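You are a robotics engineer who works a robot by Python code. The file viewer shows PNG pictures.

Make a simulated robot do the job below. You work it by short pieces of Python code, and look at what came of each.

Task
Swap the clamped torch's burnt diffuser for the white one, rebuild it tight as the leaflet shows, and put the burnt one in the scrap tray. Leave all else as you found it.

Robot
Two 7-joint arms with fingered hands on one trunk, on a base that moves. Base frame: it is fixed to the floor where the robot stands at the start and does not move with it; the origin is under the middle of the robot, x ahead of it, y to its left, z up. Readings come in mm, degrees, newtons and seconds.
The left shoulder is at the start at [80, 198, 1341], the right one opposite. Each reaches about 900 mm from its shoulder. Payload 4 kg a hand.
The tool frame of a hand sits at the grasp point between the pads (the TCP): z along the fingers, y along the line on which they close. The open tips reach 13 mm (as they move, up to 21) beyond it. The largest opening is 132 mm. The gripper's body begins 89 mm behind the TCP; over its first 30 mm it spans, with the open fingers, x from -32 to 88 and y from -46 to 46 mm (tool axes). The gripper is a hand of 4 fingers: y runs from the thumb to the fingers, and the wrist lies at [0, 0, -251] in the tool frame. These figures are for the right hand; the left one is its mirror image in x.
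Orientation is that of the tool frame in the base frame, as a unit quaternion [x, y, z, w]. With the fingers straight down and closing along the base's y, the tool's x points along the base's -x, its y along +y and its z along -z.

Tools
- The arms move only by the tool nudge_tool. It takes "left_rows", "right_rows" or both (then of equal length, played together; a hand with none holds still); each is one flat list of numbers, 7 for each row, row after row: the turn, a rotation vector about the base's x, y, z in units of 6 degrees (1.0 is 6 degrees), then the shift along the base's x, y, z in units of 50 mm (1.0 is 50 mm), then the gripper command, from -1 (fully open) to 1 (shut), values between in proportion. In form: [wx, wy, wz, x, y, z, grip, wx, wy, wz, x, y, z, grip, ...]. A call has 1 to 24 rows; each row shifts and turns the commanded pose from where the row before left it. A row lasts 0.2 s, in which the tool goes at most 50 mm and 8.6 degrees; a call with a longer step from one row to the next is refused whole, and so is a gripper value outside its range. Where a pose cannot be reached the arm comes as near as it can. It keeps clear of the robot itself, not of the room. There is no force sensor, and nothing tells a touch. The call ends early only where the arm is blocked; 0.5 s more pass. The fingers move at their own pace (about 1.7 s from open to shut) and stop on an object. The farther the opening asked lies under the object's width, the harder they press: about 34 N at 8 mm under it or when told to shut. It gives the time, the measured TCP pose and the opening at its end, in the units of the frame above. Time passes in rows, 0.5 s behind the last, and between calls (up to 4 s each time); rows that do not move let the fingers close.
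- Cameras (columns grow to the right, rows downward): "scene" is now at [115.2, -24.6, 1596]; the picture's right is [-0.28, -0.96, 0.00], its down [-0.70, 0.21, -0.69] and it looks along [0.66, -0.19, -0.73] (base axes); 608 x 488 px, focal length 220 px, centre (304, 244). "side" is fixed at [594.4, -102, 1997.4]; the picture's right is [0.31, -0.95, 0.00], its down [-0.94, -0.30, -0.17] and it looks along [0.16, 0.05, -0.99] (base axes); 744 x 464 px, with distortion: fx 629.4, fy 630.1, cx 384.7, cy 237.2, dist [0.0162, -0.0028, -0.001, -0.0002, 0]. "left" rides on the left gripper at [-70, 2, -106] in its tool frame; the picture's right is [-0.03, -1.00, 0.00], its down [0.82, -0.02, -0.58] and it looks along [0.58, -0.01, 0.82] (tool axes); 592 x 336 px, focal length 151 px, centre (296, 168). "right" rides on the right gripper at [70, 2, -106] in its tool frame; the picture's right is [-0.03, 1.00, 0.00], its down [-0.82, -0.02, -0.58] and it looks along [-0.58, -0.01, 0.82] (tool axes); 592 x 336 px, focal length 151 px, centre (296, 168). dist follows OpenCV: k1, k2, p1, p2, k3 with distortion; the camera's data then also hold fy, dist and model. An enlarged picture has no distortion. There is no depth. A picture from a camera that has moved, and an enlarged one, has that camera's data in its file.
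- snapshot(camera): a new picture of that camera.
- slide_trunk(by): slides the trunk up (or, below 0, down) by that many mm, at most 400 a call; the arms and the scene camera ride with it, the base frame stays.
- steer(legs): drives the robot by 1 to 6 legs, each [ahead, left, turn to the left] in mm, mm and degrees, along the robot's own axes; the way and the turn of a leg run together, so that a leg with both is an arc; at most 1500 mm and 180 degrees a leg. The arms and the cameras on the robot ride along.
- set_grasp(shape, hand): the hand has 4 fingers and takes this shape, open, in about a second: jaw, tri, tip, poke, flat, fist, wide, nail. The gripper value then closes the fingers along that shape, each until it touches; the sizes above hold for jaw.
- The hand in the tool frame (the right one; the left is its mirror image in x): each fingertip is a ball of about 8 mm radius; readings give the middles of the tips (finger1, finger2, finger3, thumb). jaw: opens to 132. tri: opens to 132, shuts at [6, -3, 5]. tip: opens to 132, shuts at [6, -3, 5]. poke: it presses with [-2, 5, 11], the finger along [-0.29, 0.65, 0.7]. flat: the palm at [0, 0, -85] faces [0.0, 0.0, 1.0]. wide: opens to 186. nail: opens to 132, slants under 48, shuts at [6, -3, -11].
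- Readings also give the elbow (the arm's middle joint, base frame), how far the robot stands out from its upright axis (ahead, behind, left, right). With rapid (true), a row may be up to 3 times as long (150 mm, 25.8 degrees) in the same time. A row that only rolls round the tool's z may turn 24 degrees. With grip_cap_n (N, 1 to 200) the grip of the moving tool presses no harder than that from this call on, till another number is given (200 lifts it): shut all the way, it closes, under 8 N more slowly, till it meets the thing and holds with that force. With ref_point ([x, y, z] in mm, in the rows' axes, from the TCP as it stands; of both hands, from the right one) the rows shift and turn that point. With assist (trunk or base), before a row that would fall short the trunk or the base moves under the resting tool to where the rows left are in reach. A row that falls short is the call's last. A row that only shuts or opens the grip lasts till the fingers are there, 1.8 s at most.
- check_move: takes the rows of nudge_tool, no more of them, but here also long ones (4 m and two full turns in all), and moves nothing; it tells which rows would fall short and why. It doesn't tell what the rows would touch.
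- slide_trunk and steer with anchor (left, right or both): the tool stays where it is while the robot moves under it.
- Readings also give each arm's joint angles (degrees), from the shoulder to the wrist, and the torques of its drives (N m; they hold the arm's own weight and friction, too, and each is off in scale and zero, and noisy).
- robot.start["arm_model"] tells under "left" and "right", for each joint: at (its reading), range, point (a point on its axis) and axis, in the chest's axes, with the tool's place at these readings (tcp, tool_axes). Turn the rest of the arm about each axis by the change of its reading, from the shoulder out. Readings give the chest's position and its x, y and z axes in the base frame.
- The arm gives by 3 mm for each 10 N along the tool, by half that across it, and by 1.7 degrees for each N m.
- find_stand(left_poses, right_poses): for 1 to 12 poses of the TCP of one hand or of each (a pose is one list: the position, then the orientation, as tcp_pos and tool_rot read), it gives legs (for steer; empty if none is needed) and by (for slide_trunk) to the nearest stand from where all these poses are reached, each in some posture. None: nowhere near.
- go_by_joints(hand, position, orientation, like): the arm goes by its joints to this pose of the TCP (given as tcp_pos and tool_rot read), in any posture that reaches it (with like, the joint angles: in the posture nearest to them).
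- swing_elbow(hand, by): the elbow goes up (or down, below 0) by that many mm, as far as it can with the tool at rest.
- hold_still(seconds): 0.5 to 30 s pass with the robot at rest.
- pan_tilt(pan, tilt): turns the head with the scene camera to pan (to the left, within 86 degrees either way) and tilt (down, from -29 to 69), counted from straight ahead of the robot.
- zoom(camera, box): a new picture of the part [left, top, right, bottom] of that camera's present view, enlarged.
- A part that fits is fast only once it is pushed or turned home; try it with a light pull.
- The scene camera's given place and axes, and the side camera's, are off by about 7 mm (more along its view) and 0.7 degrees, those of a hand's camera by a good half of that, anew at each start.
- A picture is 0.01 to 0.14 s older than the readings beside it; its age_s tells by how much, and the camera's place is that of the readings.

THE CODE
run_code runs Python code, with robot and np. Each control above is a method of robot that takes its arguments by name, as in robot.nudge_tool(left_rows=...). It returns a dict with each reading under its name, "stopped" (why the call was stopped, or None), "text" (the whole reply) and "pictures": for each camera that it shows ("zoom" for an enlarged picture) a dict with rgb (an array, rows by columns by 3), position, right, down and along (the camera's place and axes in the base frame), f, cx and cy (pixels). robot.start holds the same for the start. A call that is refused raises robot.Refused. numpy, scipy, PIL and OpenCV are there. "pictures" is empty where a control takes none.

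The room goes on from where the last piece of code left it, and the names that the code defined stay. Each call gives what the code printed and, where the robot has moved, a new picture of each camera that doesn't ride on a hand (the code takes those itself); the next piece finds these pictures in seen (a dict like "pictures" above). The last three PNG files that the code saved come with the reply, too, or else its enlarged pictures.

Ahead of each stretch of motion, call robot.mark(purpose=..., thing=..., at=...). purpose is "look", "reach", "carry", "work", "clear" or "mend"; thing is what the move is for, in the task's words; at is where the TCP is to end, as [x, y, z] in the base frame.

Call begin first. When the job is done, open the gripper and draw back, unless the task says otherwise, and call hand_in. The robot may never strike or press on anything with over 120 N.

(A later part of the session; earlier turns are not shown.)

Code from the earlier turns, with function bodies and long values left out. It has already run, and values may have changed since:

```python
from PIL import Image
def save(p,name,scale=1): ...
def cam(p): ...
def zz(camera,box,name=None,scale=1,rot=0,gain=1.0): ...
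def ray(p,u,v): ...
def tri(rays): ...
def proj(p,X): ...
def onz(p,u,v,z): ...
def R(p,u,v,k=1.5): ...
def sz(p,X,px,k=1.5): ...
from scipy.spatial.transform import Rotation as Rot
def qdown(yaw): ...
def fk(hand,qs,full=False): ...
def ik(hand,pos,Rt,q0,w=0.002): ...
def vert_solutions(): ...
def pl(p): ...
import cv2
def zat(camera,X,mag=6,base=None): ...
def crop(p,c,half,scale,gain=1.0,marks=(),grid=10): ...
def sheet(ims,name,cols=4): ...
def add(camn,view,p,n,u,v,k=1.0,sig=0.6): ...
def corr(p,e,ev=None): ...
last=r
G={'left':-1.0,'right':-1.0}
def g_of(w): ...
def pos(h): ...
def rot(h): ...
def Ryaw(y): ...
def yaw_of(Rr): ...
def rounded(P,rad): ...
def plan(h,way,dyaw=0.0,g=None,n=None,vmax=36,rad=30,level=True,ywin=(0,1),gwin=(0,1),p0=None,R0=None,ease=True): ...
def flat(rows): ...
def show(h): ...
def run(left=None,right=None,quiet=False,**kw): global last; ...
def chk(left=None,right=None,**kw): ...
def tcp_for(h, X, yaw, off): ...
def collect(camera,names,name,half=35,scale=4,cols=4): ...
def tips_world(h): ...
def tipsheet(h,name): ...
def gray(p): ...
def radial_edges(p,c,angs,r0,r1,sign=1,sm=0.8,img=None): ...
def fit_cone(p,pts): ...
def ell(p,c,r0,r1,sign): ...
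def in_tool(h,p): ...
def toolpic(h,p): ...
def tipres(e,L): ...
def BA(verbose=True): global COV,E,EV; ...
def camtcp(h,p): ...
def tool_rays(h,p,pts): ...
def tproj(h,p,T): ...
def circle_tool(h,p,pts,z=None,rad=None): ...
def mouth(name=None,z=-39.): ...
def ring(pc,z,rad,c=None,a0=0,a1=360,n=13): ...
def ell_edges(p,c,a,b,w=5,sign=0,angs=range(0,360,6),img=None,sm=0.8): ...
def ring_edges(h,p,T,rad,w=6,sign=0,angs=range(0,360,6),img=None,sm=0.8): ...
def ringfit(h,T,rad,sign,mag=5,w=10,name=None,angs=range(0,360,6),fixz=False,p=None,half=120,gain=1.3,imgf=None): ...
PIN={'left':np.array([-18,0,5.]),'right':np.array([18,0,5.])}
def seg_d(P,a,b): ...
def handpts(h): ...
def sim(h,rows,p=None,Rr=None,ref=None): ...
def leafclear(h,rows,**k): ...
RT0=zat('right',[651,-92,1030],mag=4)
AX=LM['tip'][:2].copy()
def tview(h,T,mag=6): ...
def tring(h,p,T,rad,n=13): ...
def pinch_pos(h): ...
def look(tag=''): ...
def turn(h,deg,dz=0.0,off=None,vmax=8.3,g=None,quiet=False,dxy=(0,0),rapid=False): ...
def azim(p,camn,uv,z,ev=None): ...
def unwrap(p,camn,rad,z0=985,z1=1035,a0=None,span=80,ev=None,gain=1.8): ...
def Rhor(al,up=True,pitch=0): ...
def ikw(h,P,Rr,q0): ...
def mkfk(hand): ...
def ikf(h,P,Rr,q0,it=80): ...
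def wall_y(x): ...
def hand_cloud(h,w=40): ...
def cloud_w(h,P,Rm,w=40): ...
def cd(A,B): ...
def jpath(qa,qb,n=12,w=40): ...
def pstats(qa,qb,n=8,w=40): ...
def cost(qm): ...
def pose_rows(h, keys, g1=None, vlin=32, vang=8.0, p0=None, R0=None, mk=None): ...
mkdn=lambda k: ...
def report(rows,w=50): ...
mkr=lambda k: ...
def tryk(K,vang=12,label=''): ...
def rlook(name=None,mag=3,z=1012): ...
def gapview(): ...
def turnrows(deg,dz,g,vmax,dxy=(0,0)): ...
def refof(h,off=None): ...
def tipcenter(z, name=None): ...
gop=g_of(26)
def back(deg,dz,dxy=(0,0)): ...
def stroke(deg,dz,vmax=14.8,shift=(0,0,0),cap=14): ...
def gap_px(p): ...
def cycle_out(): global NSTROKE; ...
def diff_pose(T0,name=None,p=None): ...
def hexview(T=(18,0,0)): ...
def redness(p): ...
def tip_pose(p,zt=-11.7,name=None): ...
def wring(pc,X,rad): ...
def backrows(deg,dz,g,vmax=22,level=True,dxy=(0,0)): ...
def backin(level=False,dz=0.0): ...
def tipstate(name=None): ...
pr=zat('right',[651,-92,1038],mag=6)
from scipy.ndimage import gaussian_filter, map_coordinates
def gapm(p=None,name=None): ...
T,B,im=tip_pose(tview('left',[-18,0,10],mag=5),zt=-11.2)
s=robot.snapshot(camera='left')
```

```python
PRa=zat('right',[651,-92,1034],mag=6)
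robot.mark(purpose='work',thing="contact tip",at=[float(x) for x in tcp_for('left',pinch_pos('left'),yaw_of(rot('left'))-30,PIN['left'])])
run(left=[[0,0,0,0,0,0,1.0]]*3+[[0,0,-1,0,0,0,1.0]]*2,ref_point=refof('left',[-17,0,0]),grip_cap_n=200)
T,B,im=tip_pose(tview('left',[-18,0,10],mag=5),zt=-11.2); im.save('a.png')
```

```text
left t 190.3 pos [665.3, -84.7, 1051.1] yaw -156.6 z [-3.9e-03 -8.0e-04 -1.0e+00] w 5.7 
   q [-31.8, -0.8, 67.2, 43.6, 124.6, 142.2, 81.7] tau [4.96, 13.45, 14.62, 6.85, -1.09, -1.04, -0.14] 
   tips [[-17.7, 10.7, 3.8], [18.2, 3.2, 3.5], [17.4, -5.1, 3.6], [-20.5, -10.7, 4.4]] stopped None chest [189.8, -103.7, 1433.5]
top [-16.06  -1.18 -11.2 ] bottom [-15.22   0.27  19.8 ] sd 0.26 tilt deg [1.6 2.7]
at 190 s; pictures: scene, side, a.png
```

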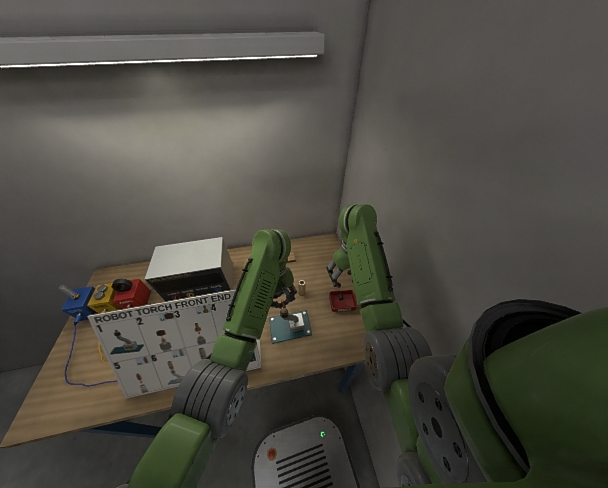

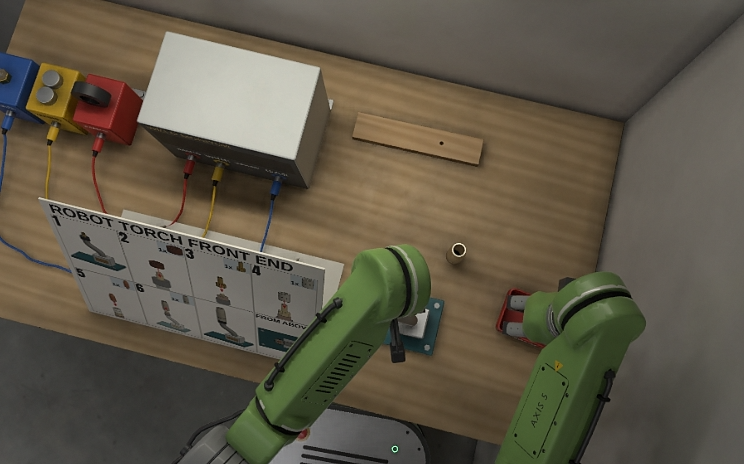

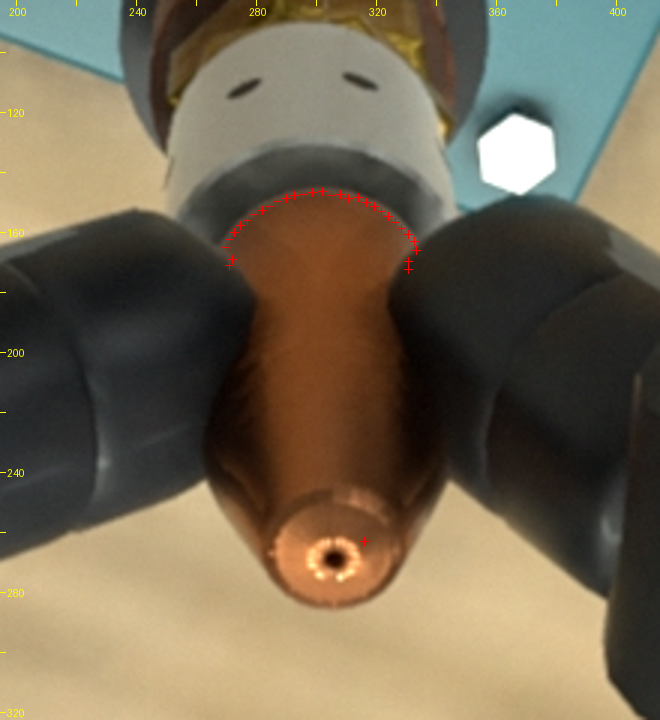

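```python
AM=robot.start['arm_model']['left']
print(type(AM), AM if not isinstance(AM,dict) else {k:(v if k!='joints' else v) for k,v in AM.items()})
def avgtau(h='left',n=6):
    global last
    Tq=[]
    for i in range(n):
        last=robot.hold_still(seconds=0.5); Tq.append(last[h+'_joint torques'])
    Tq=np.array(Tq); print('tau',Tq.mean(0).round(3),'sd',Tq.std(0).round(3)); return Tq.mean(0)
tq1=avgtau()
print(last['chest axes'], last['left_joint angles'])
```

```text
<class 'dict'> {'at': [-8.39, 32.94, 77.28, 5.99, 112.07, 157.07, -149.54], 'range': [[-107.0, 107.0], [-66.0, 124.0], [-26.0, 95.0], [2.0, 147.0], [-164.0, 164.0], [-164.0, 164.0], [-172.0, 172.0]], 'point': [[77.1, 197.9, 100.3], [77.3, 197.9, 0.2], [167.9, 184.5, -140.5], [311.4, 163.4, -48.4], [413.7, 148.3, -37.4], [597.7, 121.1, 54.6], [598.0, 121.1, -15.4]], 'axis': [[-0.002, 0.0002, 1.0], [-0.1458, -0.9893, 0.0], [-0.1458, -0.9893, 0.0], [-0.1458, -0.9893, 0.0], [-0.8868, 0.1307, -0.4433], [-0.748, 0.4391, 0.4976], [-0.0032, 0.0004, 1.0]], 'slides': [False, False, False, False, False, False, False], 'tcp': [598.5, 121.0, -196.8], 'tool_axes': [[-1.0, -0.0001, -0.0032], [-0.0001, 1.0, -0.0004], [0.0032, -0.0004, -1.0]]}
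tau [ 5.402 13.948 14.69   6.843 -1.228 -1.187 -0.17 ] sd [0.284 0.371 0.324 0.373 0.052 0.069 0.033]
[[0.99, 0.1409, -0.0013], [-0.1409, 0.99, 0.0015], [0.0015, -0.0013, 1.0]] [-31.8, -0.8, 67.2, 43.7, 124.6, 142.2, 81.7]
at 193 s; pictures: scene, side
```

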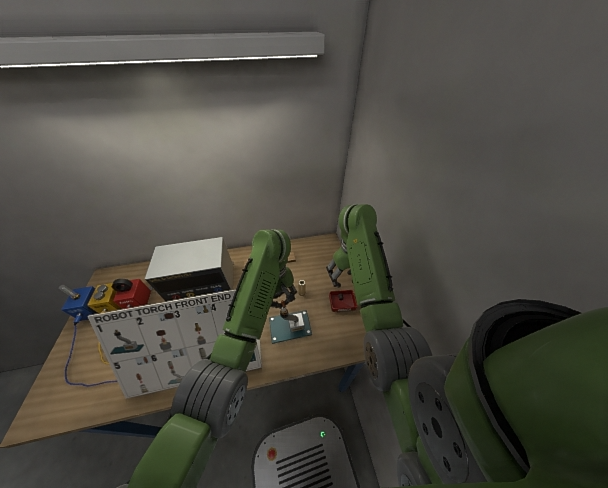

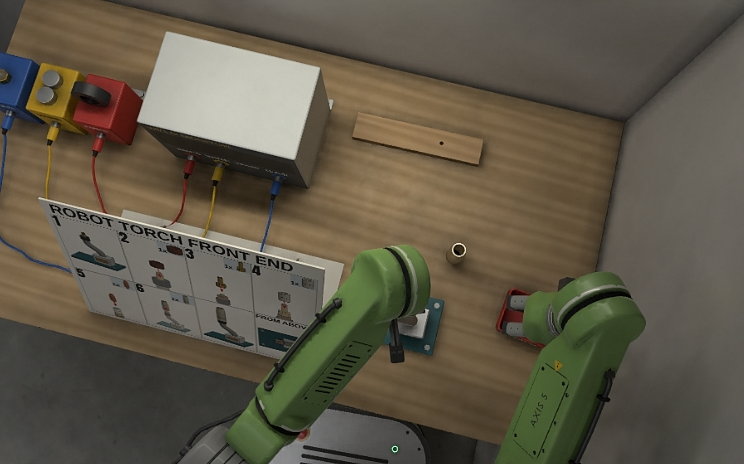

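```python
def fk(h,q):
    A=robot.start['arm_model'][h]; P=[np.array(x,float) for x in A['point']]; X=[np.array(x,float) for x in A['axis']]
    t=np.array(A['tcp'],float); Ta=np.array(A['tool_axes'],float)
    for i in range(7):
        Rr=Rot.from_rotvec(X[i]/np.linalg.norm(X[i])*np.radians(q[i]-A['at'][i]))
        for j in range(i+1,7): P[j]=P[i]+Rr.apply(P[j]-P[i]); X[j]=Rr.apply(X[j])
        t=P[i]+Rr.apply(t-P[i]); Ta=Rr.apply(Ta)
    return P,X,t,Ta
def wrench(tq,base=(-0.1,0.0,-0.04),off=(-16.5,0,4),h='left',q=None):
    P,X,t,Ta=fk(h,last[h+'_joint angles'] if q is None else q); c=t+np.array(off)@Ta
    J=np.array([[np.dot(X[i],np.cross((c-P[i])/1000,Ta[0])),np.dot(X[i],np.cross((c-P[i])/1000,Ta[1])),np.dot(X[i],[0,0,1])] for i in (4,5,6)])
    w=np.linalg.solve(J,np.array(tq[4:7])-base); print('hand on tip: Fx,Fy (tool) N',w[:2].round(1),' Tz (up) Nm',round(w[2],3)); return w
wrench(tq1)
wrench([5.63,12.59,13.22,6.36,-0.98,-1.06,-0.18],q=[-31.6,-0.5,66.0,45.2,123.2,143.9,91.8])
wrench([3.3,16.77,17.69,9.3,-0.05,-2.39,-0.2],q=[-33.6,-13.9,88.5,30.8,130.3,134.4,-137.0],off=(-25,0,4))
wrench([3.56,12.21,14.51,7.19,-0.09,-0.53,-0.07],q=[-33.7,-12.8,86.6,32.8,129.1,135.6,-137.9],off=(-18,0,4))
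p=tview('left',[-16,0,-11],mag=6); crop(p,tproj('left',p,[-16,0,-11]),45,9,1.2,[],10).save('a.png')
```

```text
hand on tip: Fx,Fy (tool) N [ 4.8 -2. ]  Tz (up) Nm -0.098
hand on tip: Fx,Fy (tool) N [ 4.5 -0.1]  Tz (up) Nm -0.138
hand on tip: Fx,Fy (tool) N [-16.2  -0.9]  Tz (up) Nm -0.139
hand on tip: Fx,Fy (tool) N [-3.7 -0.2]  Tz (up) Nm -0.027
at 193 s; pictures: a.png
```

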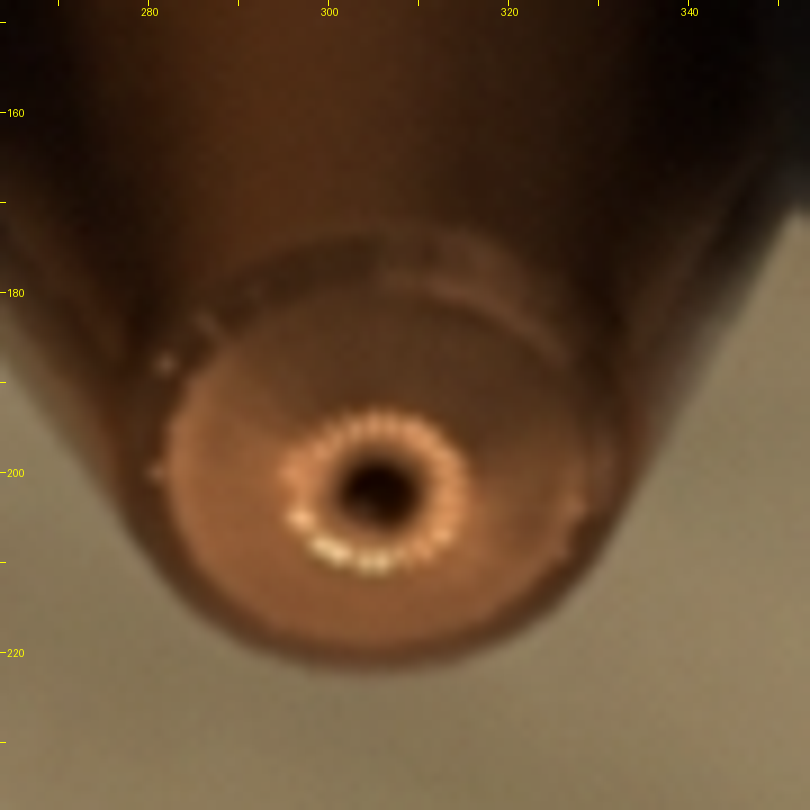

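```python
robot.mark(purpose='work',thing="contact tip",at=[float(x) for x in pos('left')])
run(left=[[0,0,0,0,0,0,g_of(20)]])
tq0=avgtau(n=4)
p=tview('left',[-18,0,10],mag=5)
T,B,im=tip_pose(p,zt=-11.2); im.save('a.png')
pr=zat('right',[651,-92,1034],mag=6); crop(pr,proj(pr,[651,-92,1034]),(150,100),3,1.3,[],10).save('b.png')
```

```text
left t 194.8 pos [668.4, -82.6, 1051.2] yaw -156.3 z [ 4.e-04 -2.e-03 -1.e+00] w 18.8 
   q [-31.7, -0.6, 67.4, 43.5, 124.3, 142.4, 81.6] tau [3.9, 12.78, 12.86, 5.57, -0.13, -0.04, -0.07] 
   tips [[-17.6, 18.1, 5.0], [17.7, 18.6, 5.1], [18.2, -16.8, 5.2], [-19.1, -17.8, 5.5]] stopped None chest [190.8, -102.6, 1433.3]
tau [ 3.242 11.868 13.077  5.72  -0.06  -0.038  0.015] sd [0.111 0.252 0.632 0.207 0.017 0.047 0.05 ]
top [-18.07   0.85 -11.2 ] bottom [-18.09   0.85  19.8 ] sd 0.06 tilt deg [-0. -0.]
at 197 s; pictures: scene, side, a.png, b.png
```

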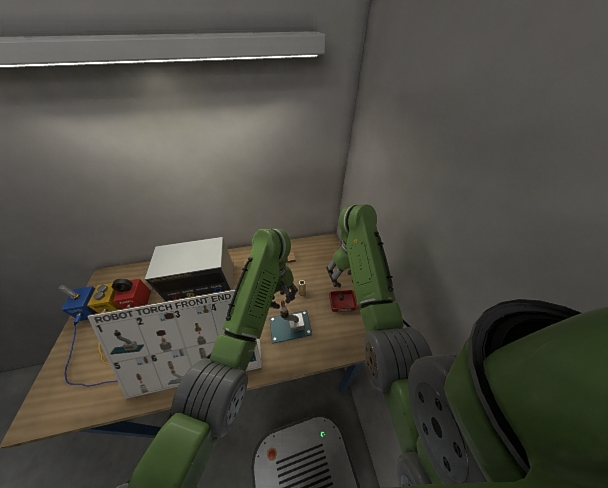

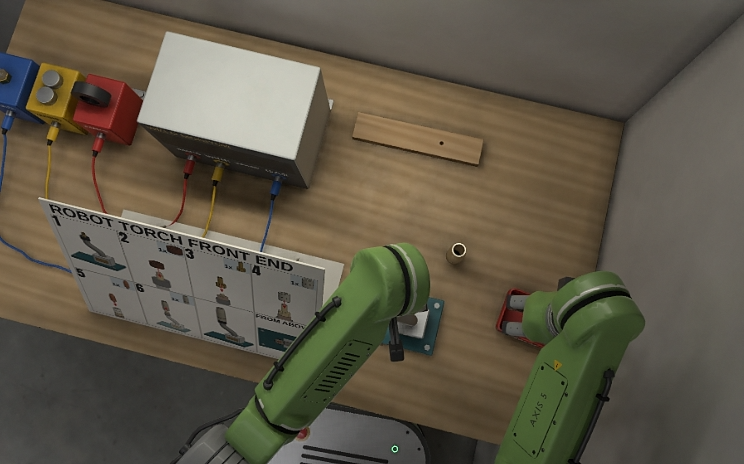

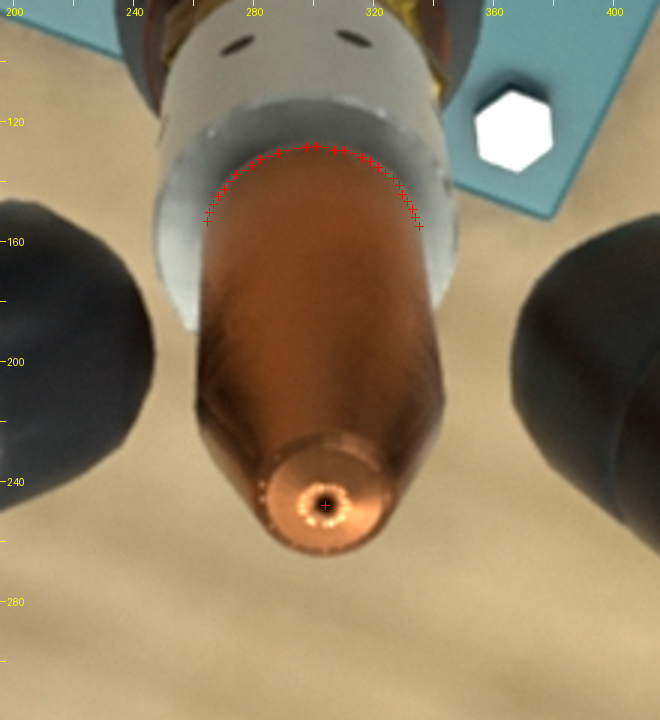

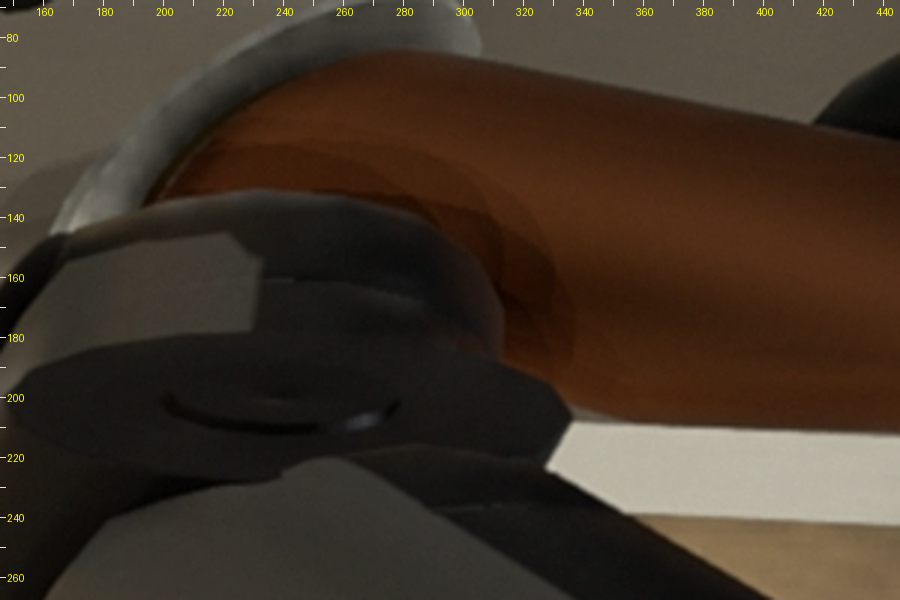

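```python
BASE=(-0.07,-0.04,-0.01)
robot.mark(purpose='work',thing="contact tip",at=[float(x) for x in tcp_for('left',pinch_pos('left'),yaw_of(rot('left'))-40,PIN['left'])])
d=rot('left').apply([0,0.7,0])
run(left=[[0,0,0,*(d/50),G['left']],[0,0,0,0,0,0,1.0]]+[[0,0,0,0,0,0,1.0]]*2+[[0,0,-1,0,0,0,1.0]]*3,ref_point=refof('left',[-18,0.5,0]),grip_cap_n=200)
wrench(last['left_joint torques'],BASE,off=(-18,0,4))
wrench(avgtau(n=3),BASE,off=(-18,0,4))
p=tview('left',[-18,0,10],mag=5)
T,B,im=tip_pose(p,zt=-11.2); im.save('a.png')
```

```text
left t 199.1 pos [669.5, -88.4, 1051.3] yaw -174.5 z [-2.e-03 -1.e-04 -1.e+00] w 4.9 
   q [-32.4, -0.3, 70.7, 37.7, 127.1, 138.5, 66.9] tau [2.67, 12.32, 13.01, 6.33, 0.28, 0.21, -0.15] 
   tips [[-17.5, 11.0, 4.9], [17.8, 4.2, 4.4], [17.9, -5.1, 4.2], [-20.6, -10.0, 3.3]] stopped None chest [191.3, -102.5, 1433.3]
hand on tip: Fx,Fy (tool) N [-1.3  0.7]  Tz (up) Nm -0.153
tau [ 2.827 12.477 13.497  6.077  0.247  0.133 -0.253] sd [0.172 0.27  0.09  0.274 0.049 0.024 0.031]
hand on tip: Fx,Fy (tool) N [-1.3  0.4]  Tz (up) Nm -0.251
top [-18.33   0.56 -11.2 ] bottom [-18.44   0.73  19.8 ] sd 0.06 tilt deg [-0.2  0.3]
at 201 s; pictures: scene, side, a.png
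```

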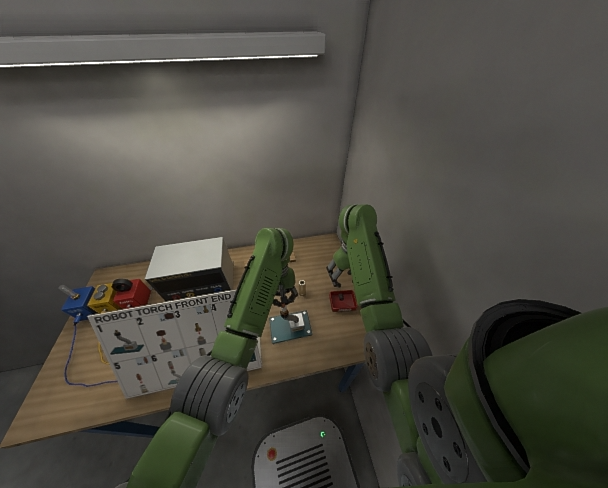

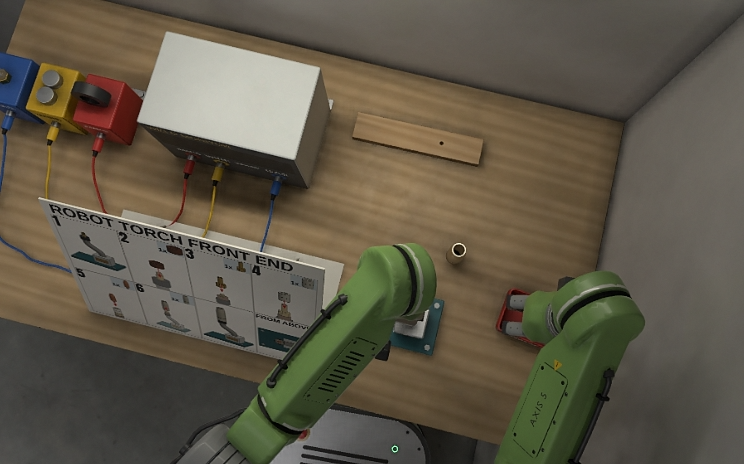

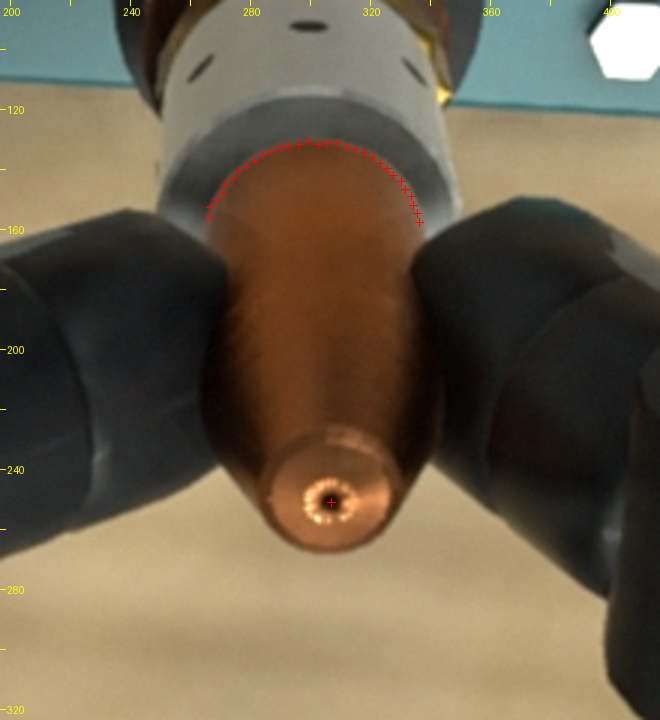

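```python
run(left=[[0,0,-1,0,0,0,1.0]]*3,ref_point=refof('left',[-18.3,0.6,0]))
wrench(last['left_joint torques'],BASE,off=(-18,0,4))
wrench(avgtau(n=3),BASE,off=(-18,0,4))
p=tview('left',[-18,0,10],mag=5)
T,B,im=tip_pose(p,zt=-11.2); im.save('a.png')
```

```text
left t 201.7 pos [671.8, -95.7, 1051.4] yaw 167.7 z [ 4.e-03 -4.e-04 -1.e+00] w 5.0 
   q [-33.1, -0.5, 72.5, 35.5, 128.7, 136.2, 51.5] tau [1.17, 11.13, 12.79, 4.6, 0.49, 1.2, -0.29] 
   tips [[-18.1, 10.8, 4.8], [17.8, 4.2, 4.4], [17.9, -5.1, 4.2], [-19.3, -10.6, 4.2]] stopped None chest [192.9, -103.7, 1432.9]
hand on tip: Fx,Fy (tool) N [-7.8  0.2]  Tz (up) Nm -0.285
tau [ 2.263  9.17  12.277  4.47   0.443  1.757 -0.127] sd [0.16  0.34  0.267 0.388 0.029 0.164 0.052]
hand on tip: Fx,Fy (tool) N [-11.1  -0.4]  Tz (up) Nm -0.11
top [-19.49  -1.81 -11.2 ] bottom [-19.6    0.56  19.8 ] sd 0.53 tilt deg [-0.2  4.4]
at 203 s; pictures: scene, side, a.png
```

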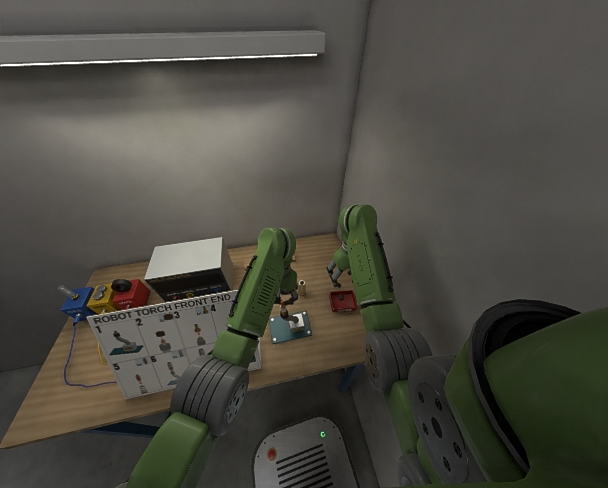

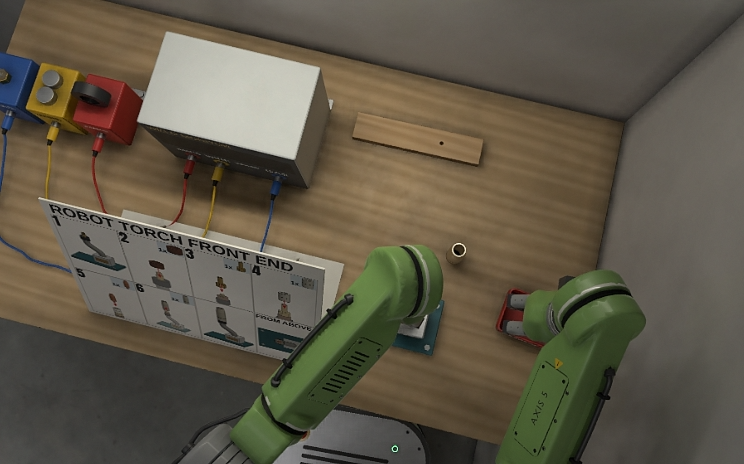

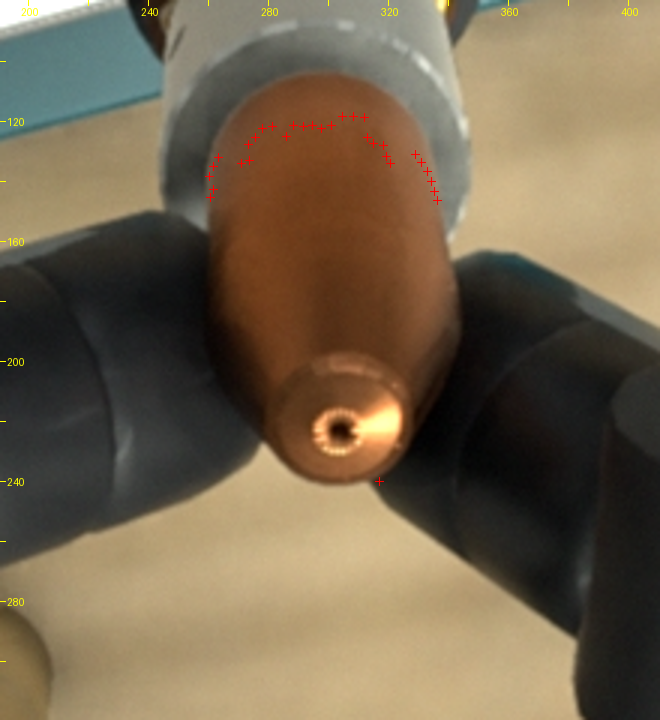

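```python
robot.mark(purpose='work',thing="contact tip",at=[float(x) for x in pos('left')])
run(left=[[0,0,0,0,0,0,g_of(20)]])
p=tview('left',[-18,0,10],mag=5)
T,B,im=tip_pose(p,zt=-11.2); im.save('a.png')
PRb=zat('right',[651,-92,1034],mag=6); crop(PRb,proj(PRb,[651,-92,1034]),(150,100),3,1.3,[],10).save('b.png')
PLb=tview('left',[-18,0,-11],mag=6); crop(PLb,tproj('left',PLb,[-18,0,-11]),45,9,1.2,[],10).save('c.png')
```

```text
left t 204.7 pos [670.1, -95.0, 1052.2] yaw 167.4 z [ 0.0022  0.0018 -1.    ] w 19.7 
   q [-33.1, -0.6, 72.7, 35.1, 128.4, 136.5, 50.9] tau [3.85, 12.38, 13.12, 6.23, -0.04, -0.01, -0.04] 
   tips [[-18.3, 19.3, 4.3], [18.7, 17.5, 4.8], [18.4, -16.6, 5.3], [-17.9, -17.4, 5.4]] stopped None chest [189.8, -102.5, 1432.9]
top [-17.49   0.38 -11.2 ] bottom [-17.53   0.66  19.8 ] sd 0.06 tilt deg [-0.1  0.5]
at 205 s; pictures: scene, side, a.png, b.png, c.png
```

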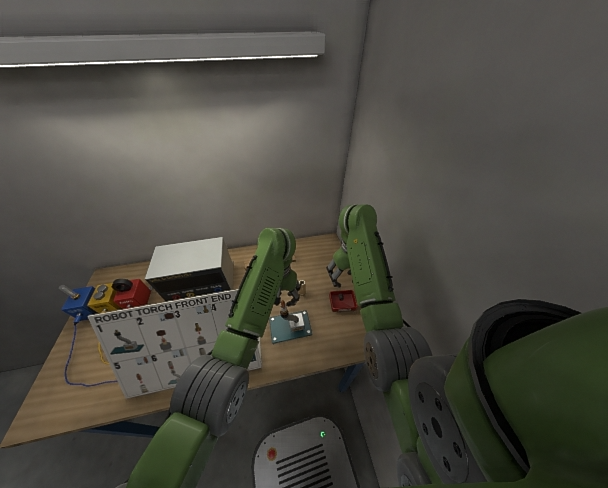

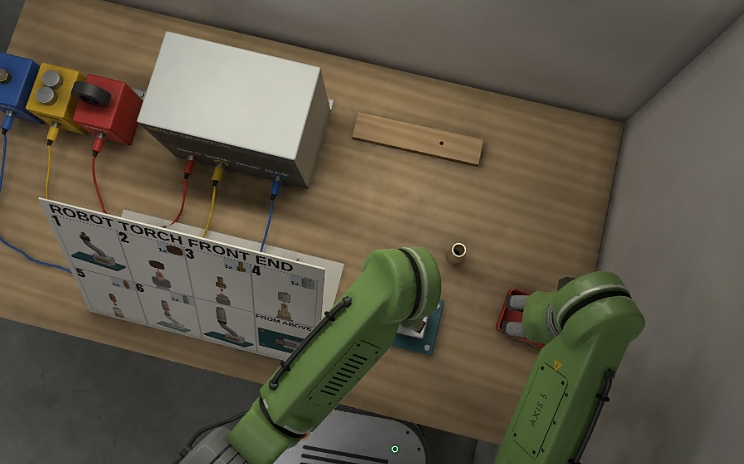

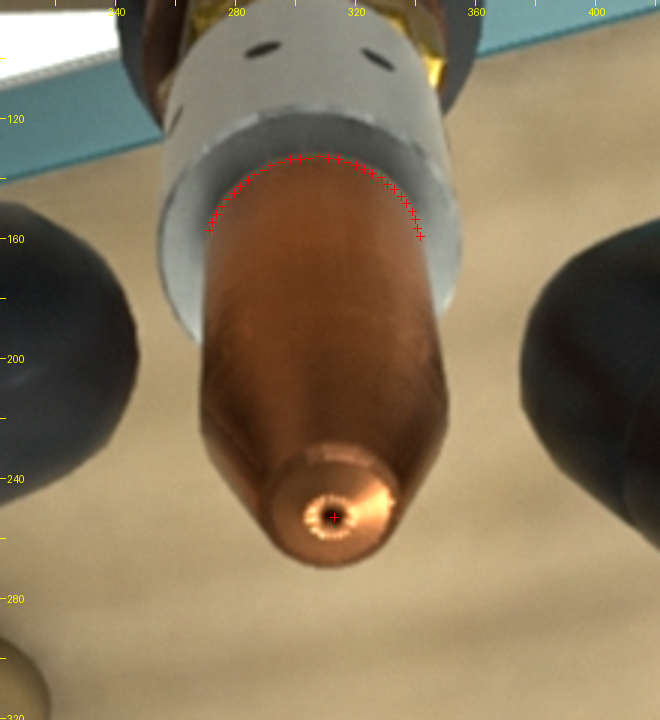

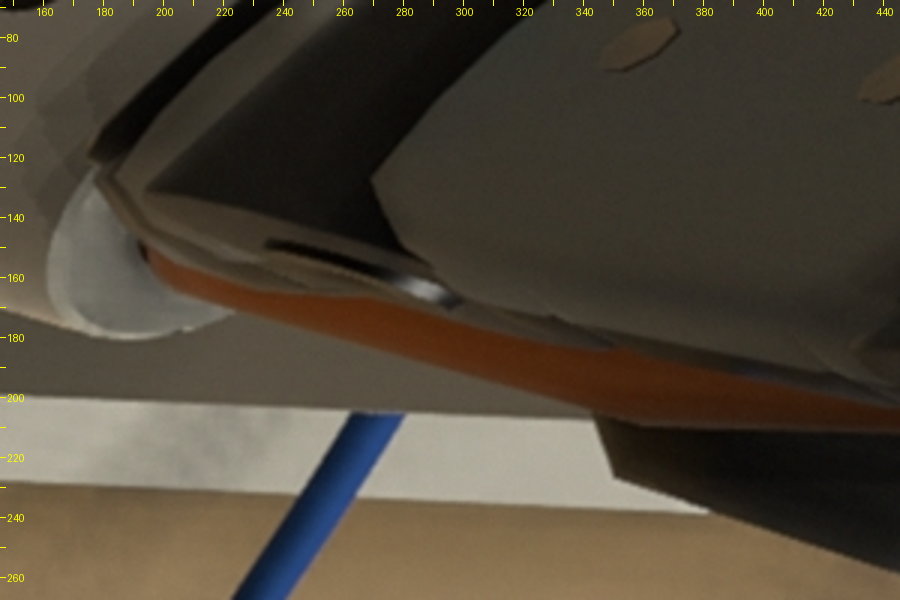

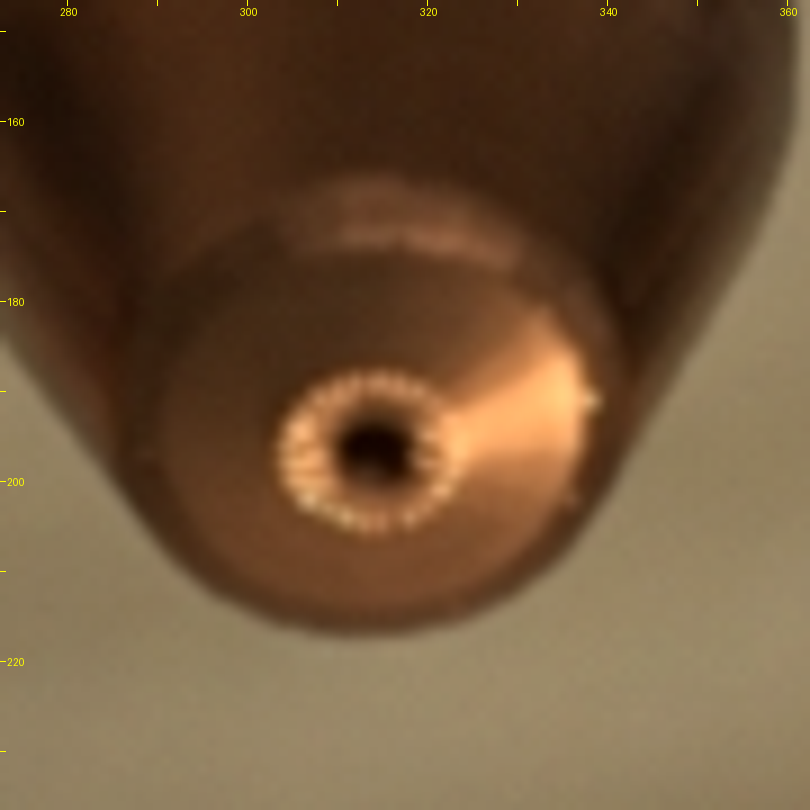

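```python
c0=RT0['position']+ (lambda d: d*260/np.linalg.norm(d))(np.array(RT0['along'])*RT0['f']+np.array(RT0['right'])*(296-RT0['cx'])+np.array(RT0['down'])*(168-RT0['cy']))
print(c0)
RT1=zat('right',c0,mag=4)
A=np.clip(np.array(RT0['rgb'])*1.8,0,255).astype('uint8'); Bm=np.clip(np.array(RT1['rgb'])*1.8,0,255).astype('uint8')
Image.fromarray(np.vstack([A,Bm])).resize((592*2,672*2),Image.BICUBIC).save('a.png')
```

```text
[ 650.50850183  -97.56719685 1033.78056338]
at 205 s; pictures: a.png
```

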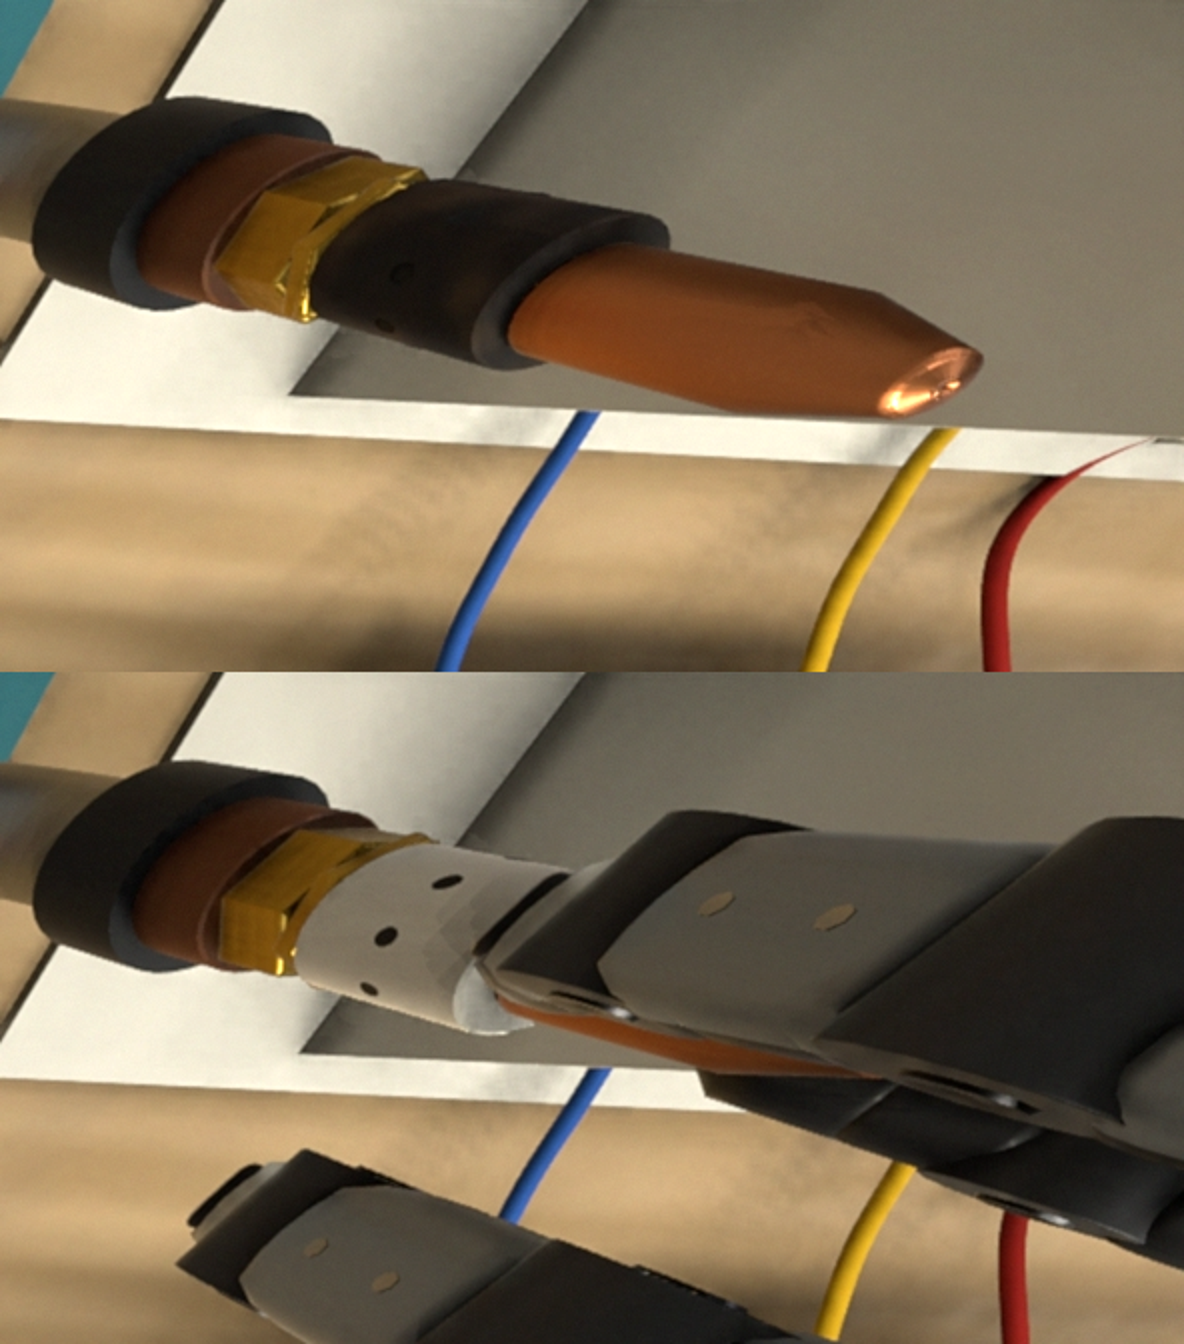

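```python
robot.mark(purpose='work',thing="contact tip",at=[float(x) for x in tcp_for('left',pinch_pos('left'),yaw_of(rot('left'))-24,PIN['left'])])
d=rot('left').apply([0.3,0.3,0])
run(left=[[0,0,0,*(d/50),G['left']],[0,0,0,0,0,0,1.0]]+[[0,0,0,0,0,0,1.0]]*2+[[0,0,-1,0,0,0,1.0]]*4,ref_point=refof('left',[-17.6,0.5,0]),grip_cap_n=200)
wrench(last['left_joint torques'],BASE,off=(-18,0,4))
p=tview('left',[-18,0,10],mag=5)
T,B,im=tip_pose(p,zt=-11.2); im.save('a.png')
PLc=tview('left',[-18,0,-11],mag=6); crop(PLc,tproj('left',PLc,[-18,0,-11]),45,9,1.2,[],10).save('c.png')
```

```text
left t 207.3 pos [664.6, -101.0, 1049.7] yaw 143.6 z [-7.0e-04  4.4e-03 -1.0e+00] w 5.7 
   q [-34.1, -1.3, 75.4, 31.7, 130.0, 134.1, 29.8] tau [3.58, 14.34, 14.68, 7.04, 0.01, -0.34, -0.14] 
   tips [[-18.5, 11.6, 3.3], [17.5, 4.8, 4.3], [17.5, -3.5, 3.8], [-19.4, -9.8, 4.1]] stopped None chest [189.5, -102.1, 1432.9]
hand on tip: Fx,Fy (tool) N [ 1.9 -0.2]  Tz (up) Nm -0.127
top [-15.77   0.3  -11.2 ] bottom [-15.89   0.57  19.8 ] sd 0.23 tilt deg [-0.2  0.5]
at 207 s; pictures: scene, side, a.png, c.png
```

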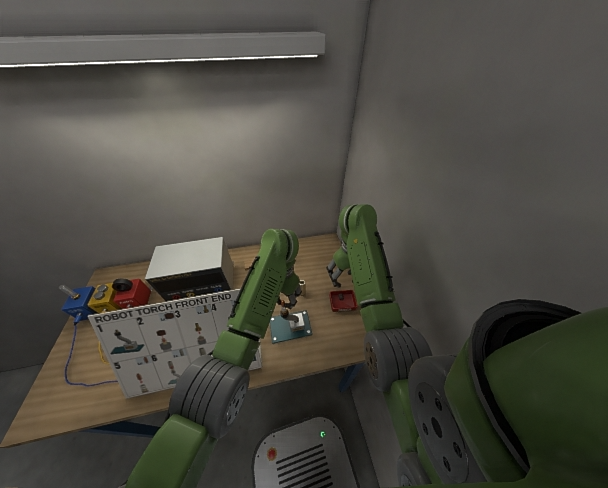

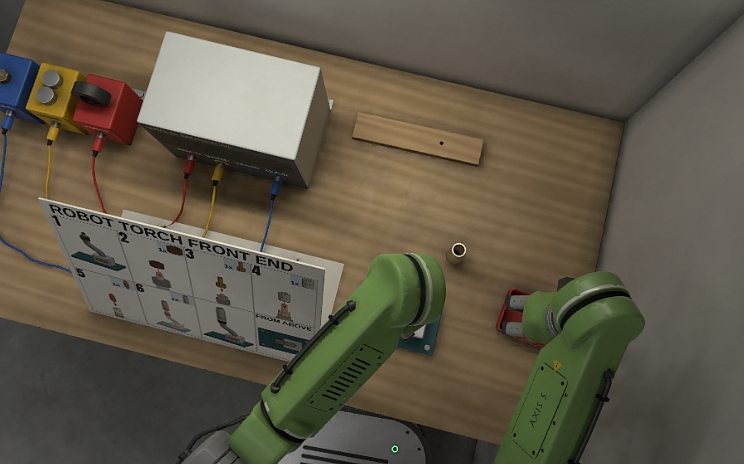

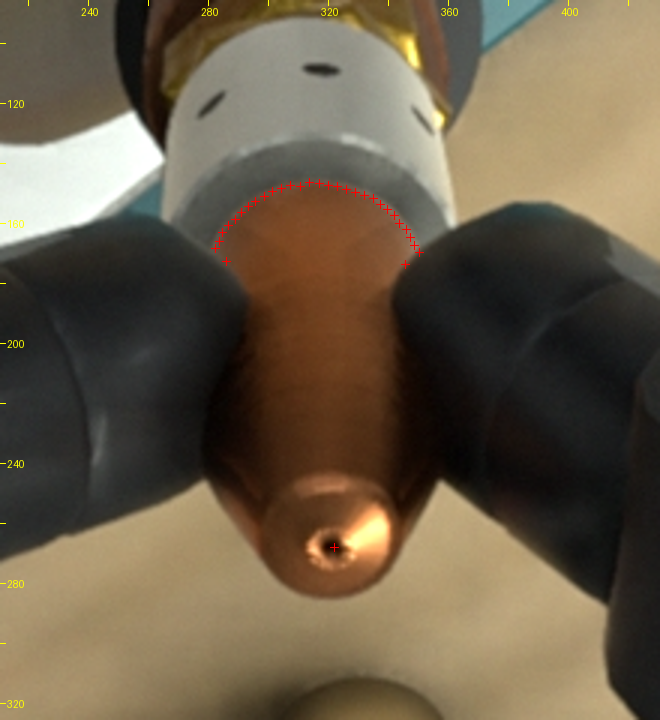

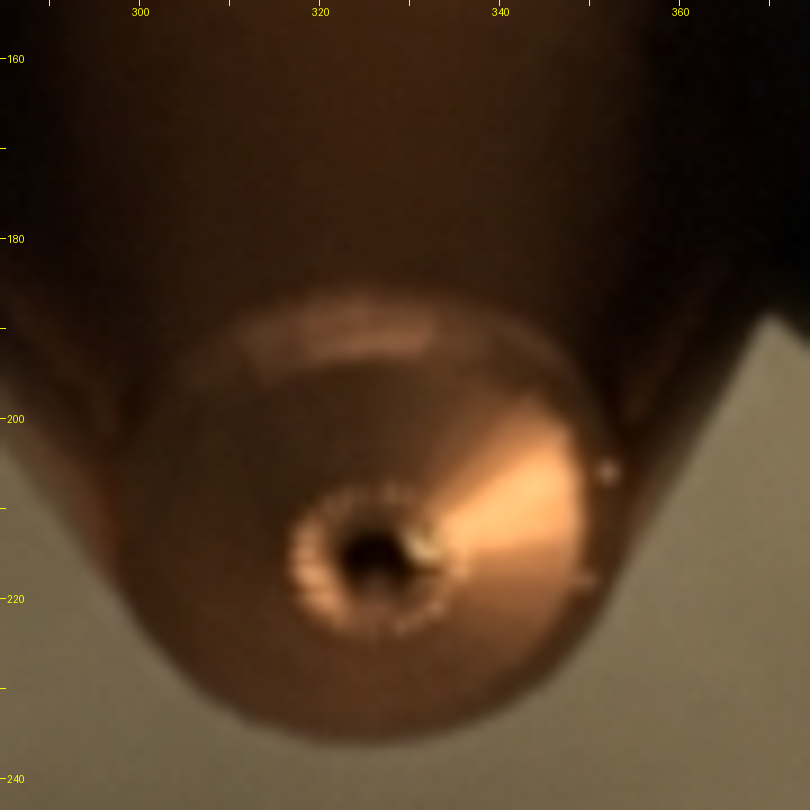

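```python
wrench(avgtau(n=4),BASE,off=(-17,0,4))
print(last['left_fingertips'], pos('left'))
p=tview('left',[-18,0,10],mag=5)
T,B,im=tip_pose(p,zt=-12.2); im.save('a.png')
PRc=zat('right',[651,-92,1034],mag=6); crop(PRc,proj(PRc,[651,-92,1034]),(150,100),3,1.3,[],10).save('b.png')
```

```text
tau [ 3.175 14.92  15.238  7.092 -0.075 -0.558 -0.172] sd [0.185 0.357 0.163 0.454 0.036 0.066 0.051]
hand on tip: Fx,Fy (tool) N [ 2.7 -0.7]  Tz (up) Nm -0.15
[[-18.5, 11.6, 3.3], [17.5, 4.8, 4.3], [17.5, -3.5, 3.8], [-19.3, -10.5, 3.5]] [ 664.4 -100.6 1049.7]
top [-15.92   0.63 -12.2 ] bottom [-15.84   0.78  18.8 ] sd 0.21 tilt deg [0.1 0.3]
at 209 s; pictures: scene, side, a.png, b.png
```

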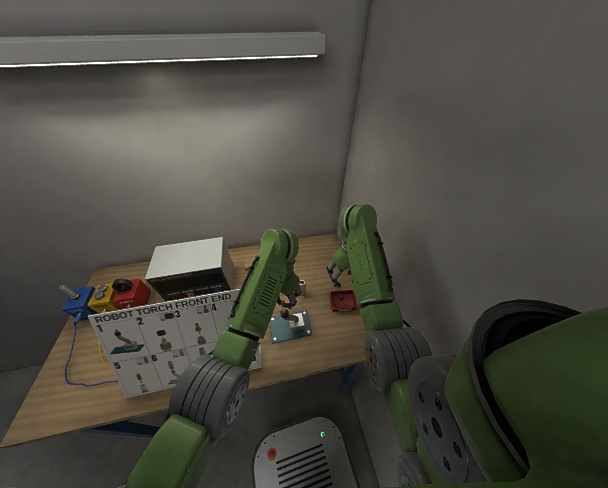

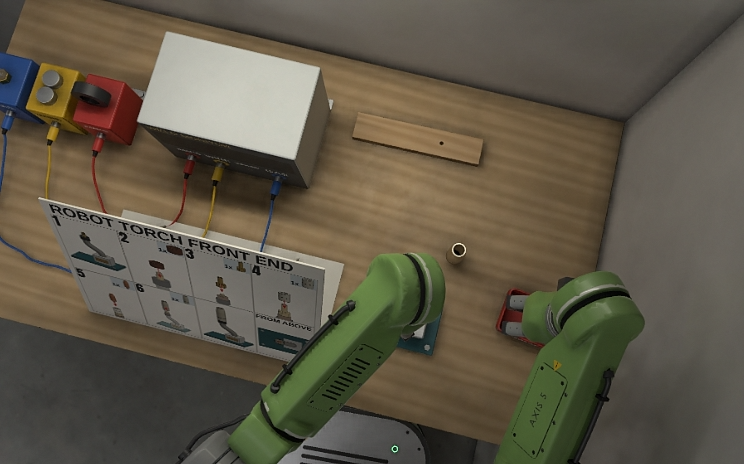

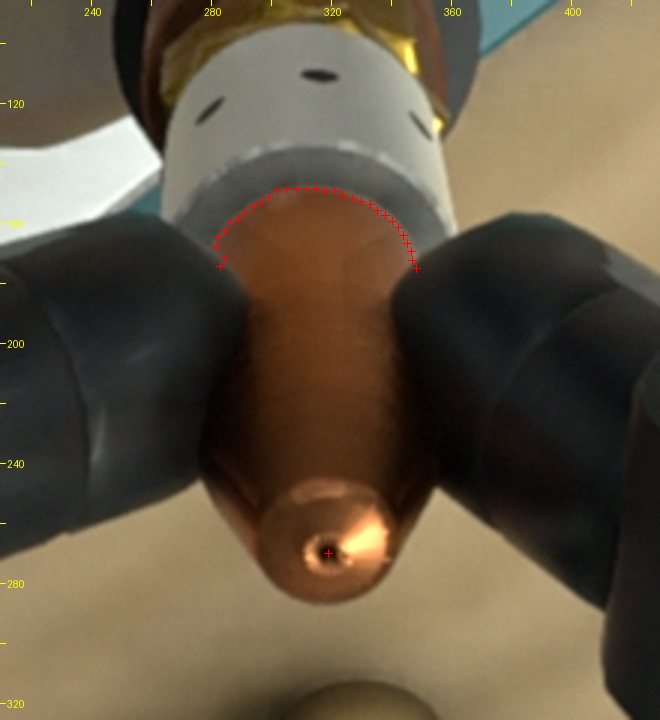

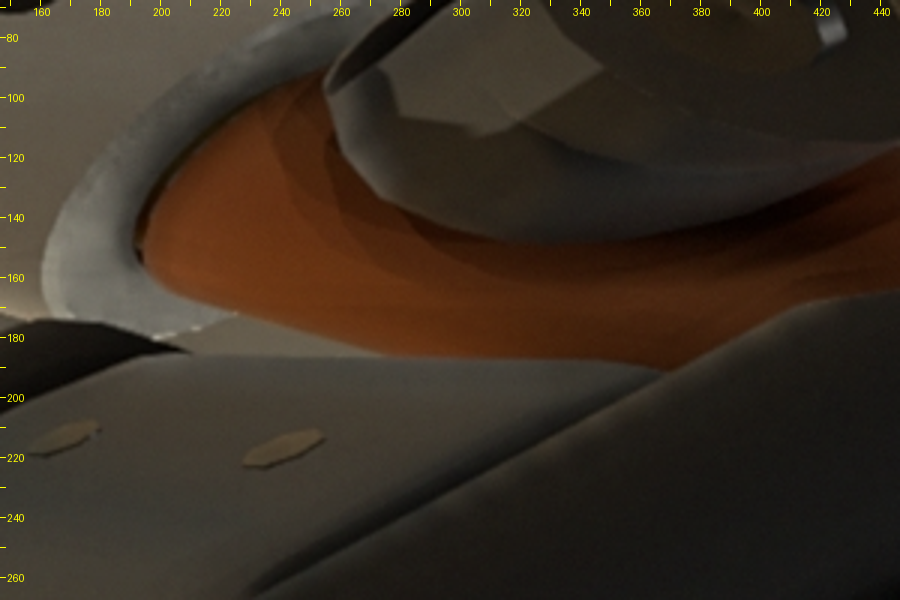

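```python
p0=pos('left'); 
G_old=G['left']; G['left']=g_of(30)
rowsL=plan('left',[[p0[0]+1,p0[1]+1,1104],[745,-78,1135],[800,20,1150]],dyaw=38-yaw_of(rot('left')),g=g_of(40),ywin=(0.2,1),gwin=(0.25,1),rad=25)
G['left']=G_old
rowsL=[[0,0,0,0,0,0,g_of(30)]]+rowsL
print(len(rowsL), leafclear('left',rowsL)); chk(left=rowsL)
for p_,R_ in sim('left',rowsL): print(p_.round(0), round(yaw_of(R_)))
```

```text
25 [45, 44, 42, 41, 39, 39, 42, 51, 57, 68, 79, 91, 81, 70, 59, 50, 49, 58, 58, 56, 60, 66, 71, 75, 78]
Traceback (most recent call last):
  File "code114", line 6, in <module>
    print(len(rowsL), leafclear('left',rowsL)); chk(left=rowsL)
                                                ~~~^^^^^^^^^^^^
  File "code16", line 56, in chk
    t=robot.check_move(**a,**kw)['text']; print(t); return t
      ~~~~~~~~~~~~~~~~^^^^^^^^^^
Refused: rows must be a list of 7 to 168 entries
at 209 s; pictures: none, as the robot has not moved
```

```python
G_old=G['left']; G['left']=g_of(30)
rowsL=plan('left',[[p0[0]+1,p0[1]+1,1104],[745,-78,1135],[800,20,1150]],dyaw=38-yaw_of(rot('left')),g=g_of(40),ywin=(0.2,1),gwin=(0.25,1),rad=25,n=22)
G['left']=G_old
rowsL=[[0,0,0,0,0,0,g_of(30)]]+rowsL
print(max(np.linalg.norm(r[:3])*6 for r in rowsL), min(leafclear('left',rowsL)))
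t=chk(left=rowsL)
if 'short' not in t:
    robot.mark(purpose='clear',thing="contact tip",at=[800,20,1150])
    run(left=rowsL,rapid=bool(max(np.linalg.norm(r[:3])*6 for r in rowsL)>8.55))
    RT1=zat('right',c0,mag=4)
    Bm=np.clip(np.array(RT1['rgb'])*1.8,0,255).astype('uint8')
    Image.fromarray(np.vstack([A,Bm])).resize((592*2,672*2),Image.BICUBIC).save('a.png')
    gapm()
    LT=zat('left',[651,-92,1020],mag=6); Image.fromarray(np.array(LT['rgb'])).resize((592*2,336*2),Image.BICUBIC).save('b.png')
```

```text
8.246310144963804 39
every row is in reach
left fingertips at the last pose, as now bent (base frame): [[810.0, 39.0, 1147.0], [785.0, 11.0, 1147.0], [791.0, 4.0, 1147.0], [824.0, 22.0, 1147.0]]
left t 215.2 pos [802.3, 18.6, 1150.1] yaw 37.8 z [-0.0076 -0.0026 -1.    ] w 37.9 
   q [-16.7, 37.2, 56.2, 14.6, 127.1, 138.7, -96.6] tau [3.17, 17.34, 13.09, 5.68, -0.17, -0.07, 0.01] 
   tips [[-17.5, 26.9, 5.2], [18.3, 28.1, 6.5], [18.5, -26.9, 5.7], [-18.8, -27.1, 6.4]] stopped None chest [190.8, -102.8, 1431.6]
gap px 34.1 tip 192.38 diff 158.28
at 215 s; pictures: scene, side, a.png, b.png
```

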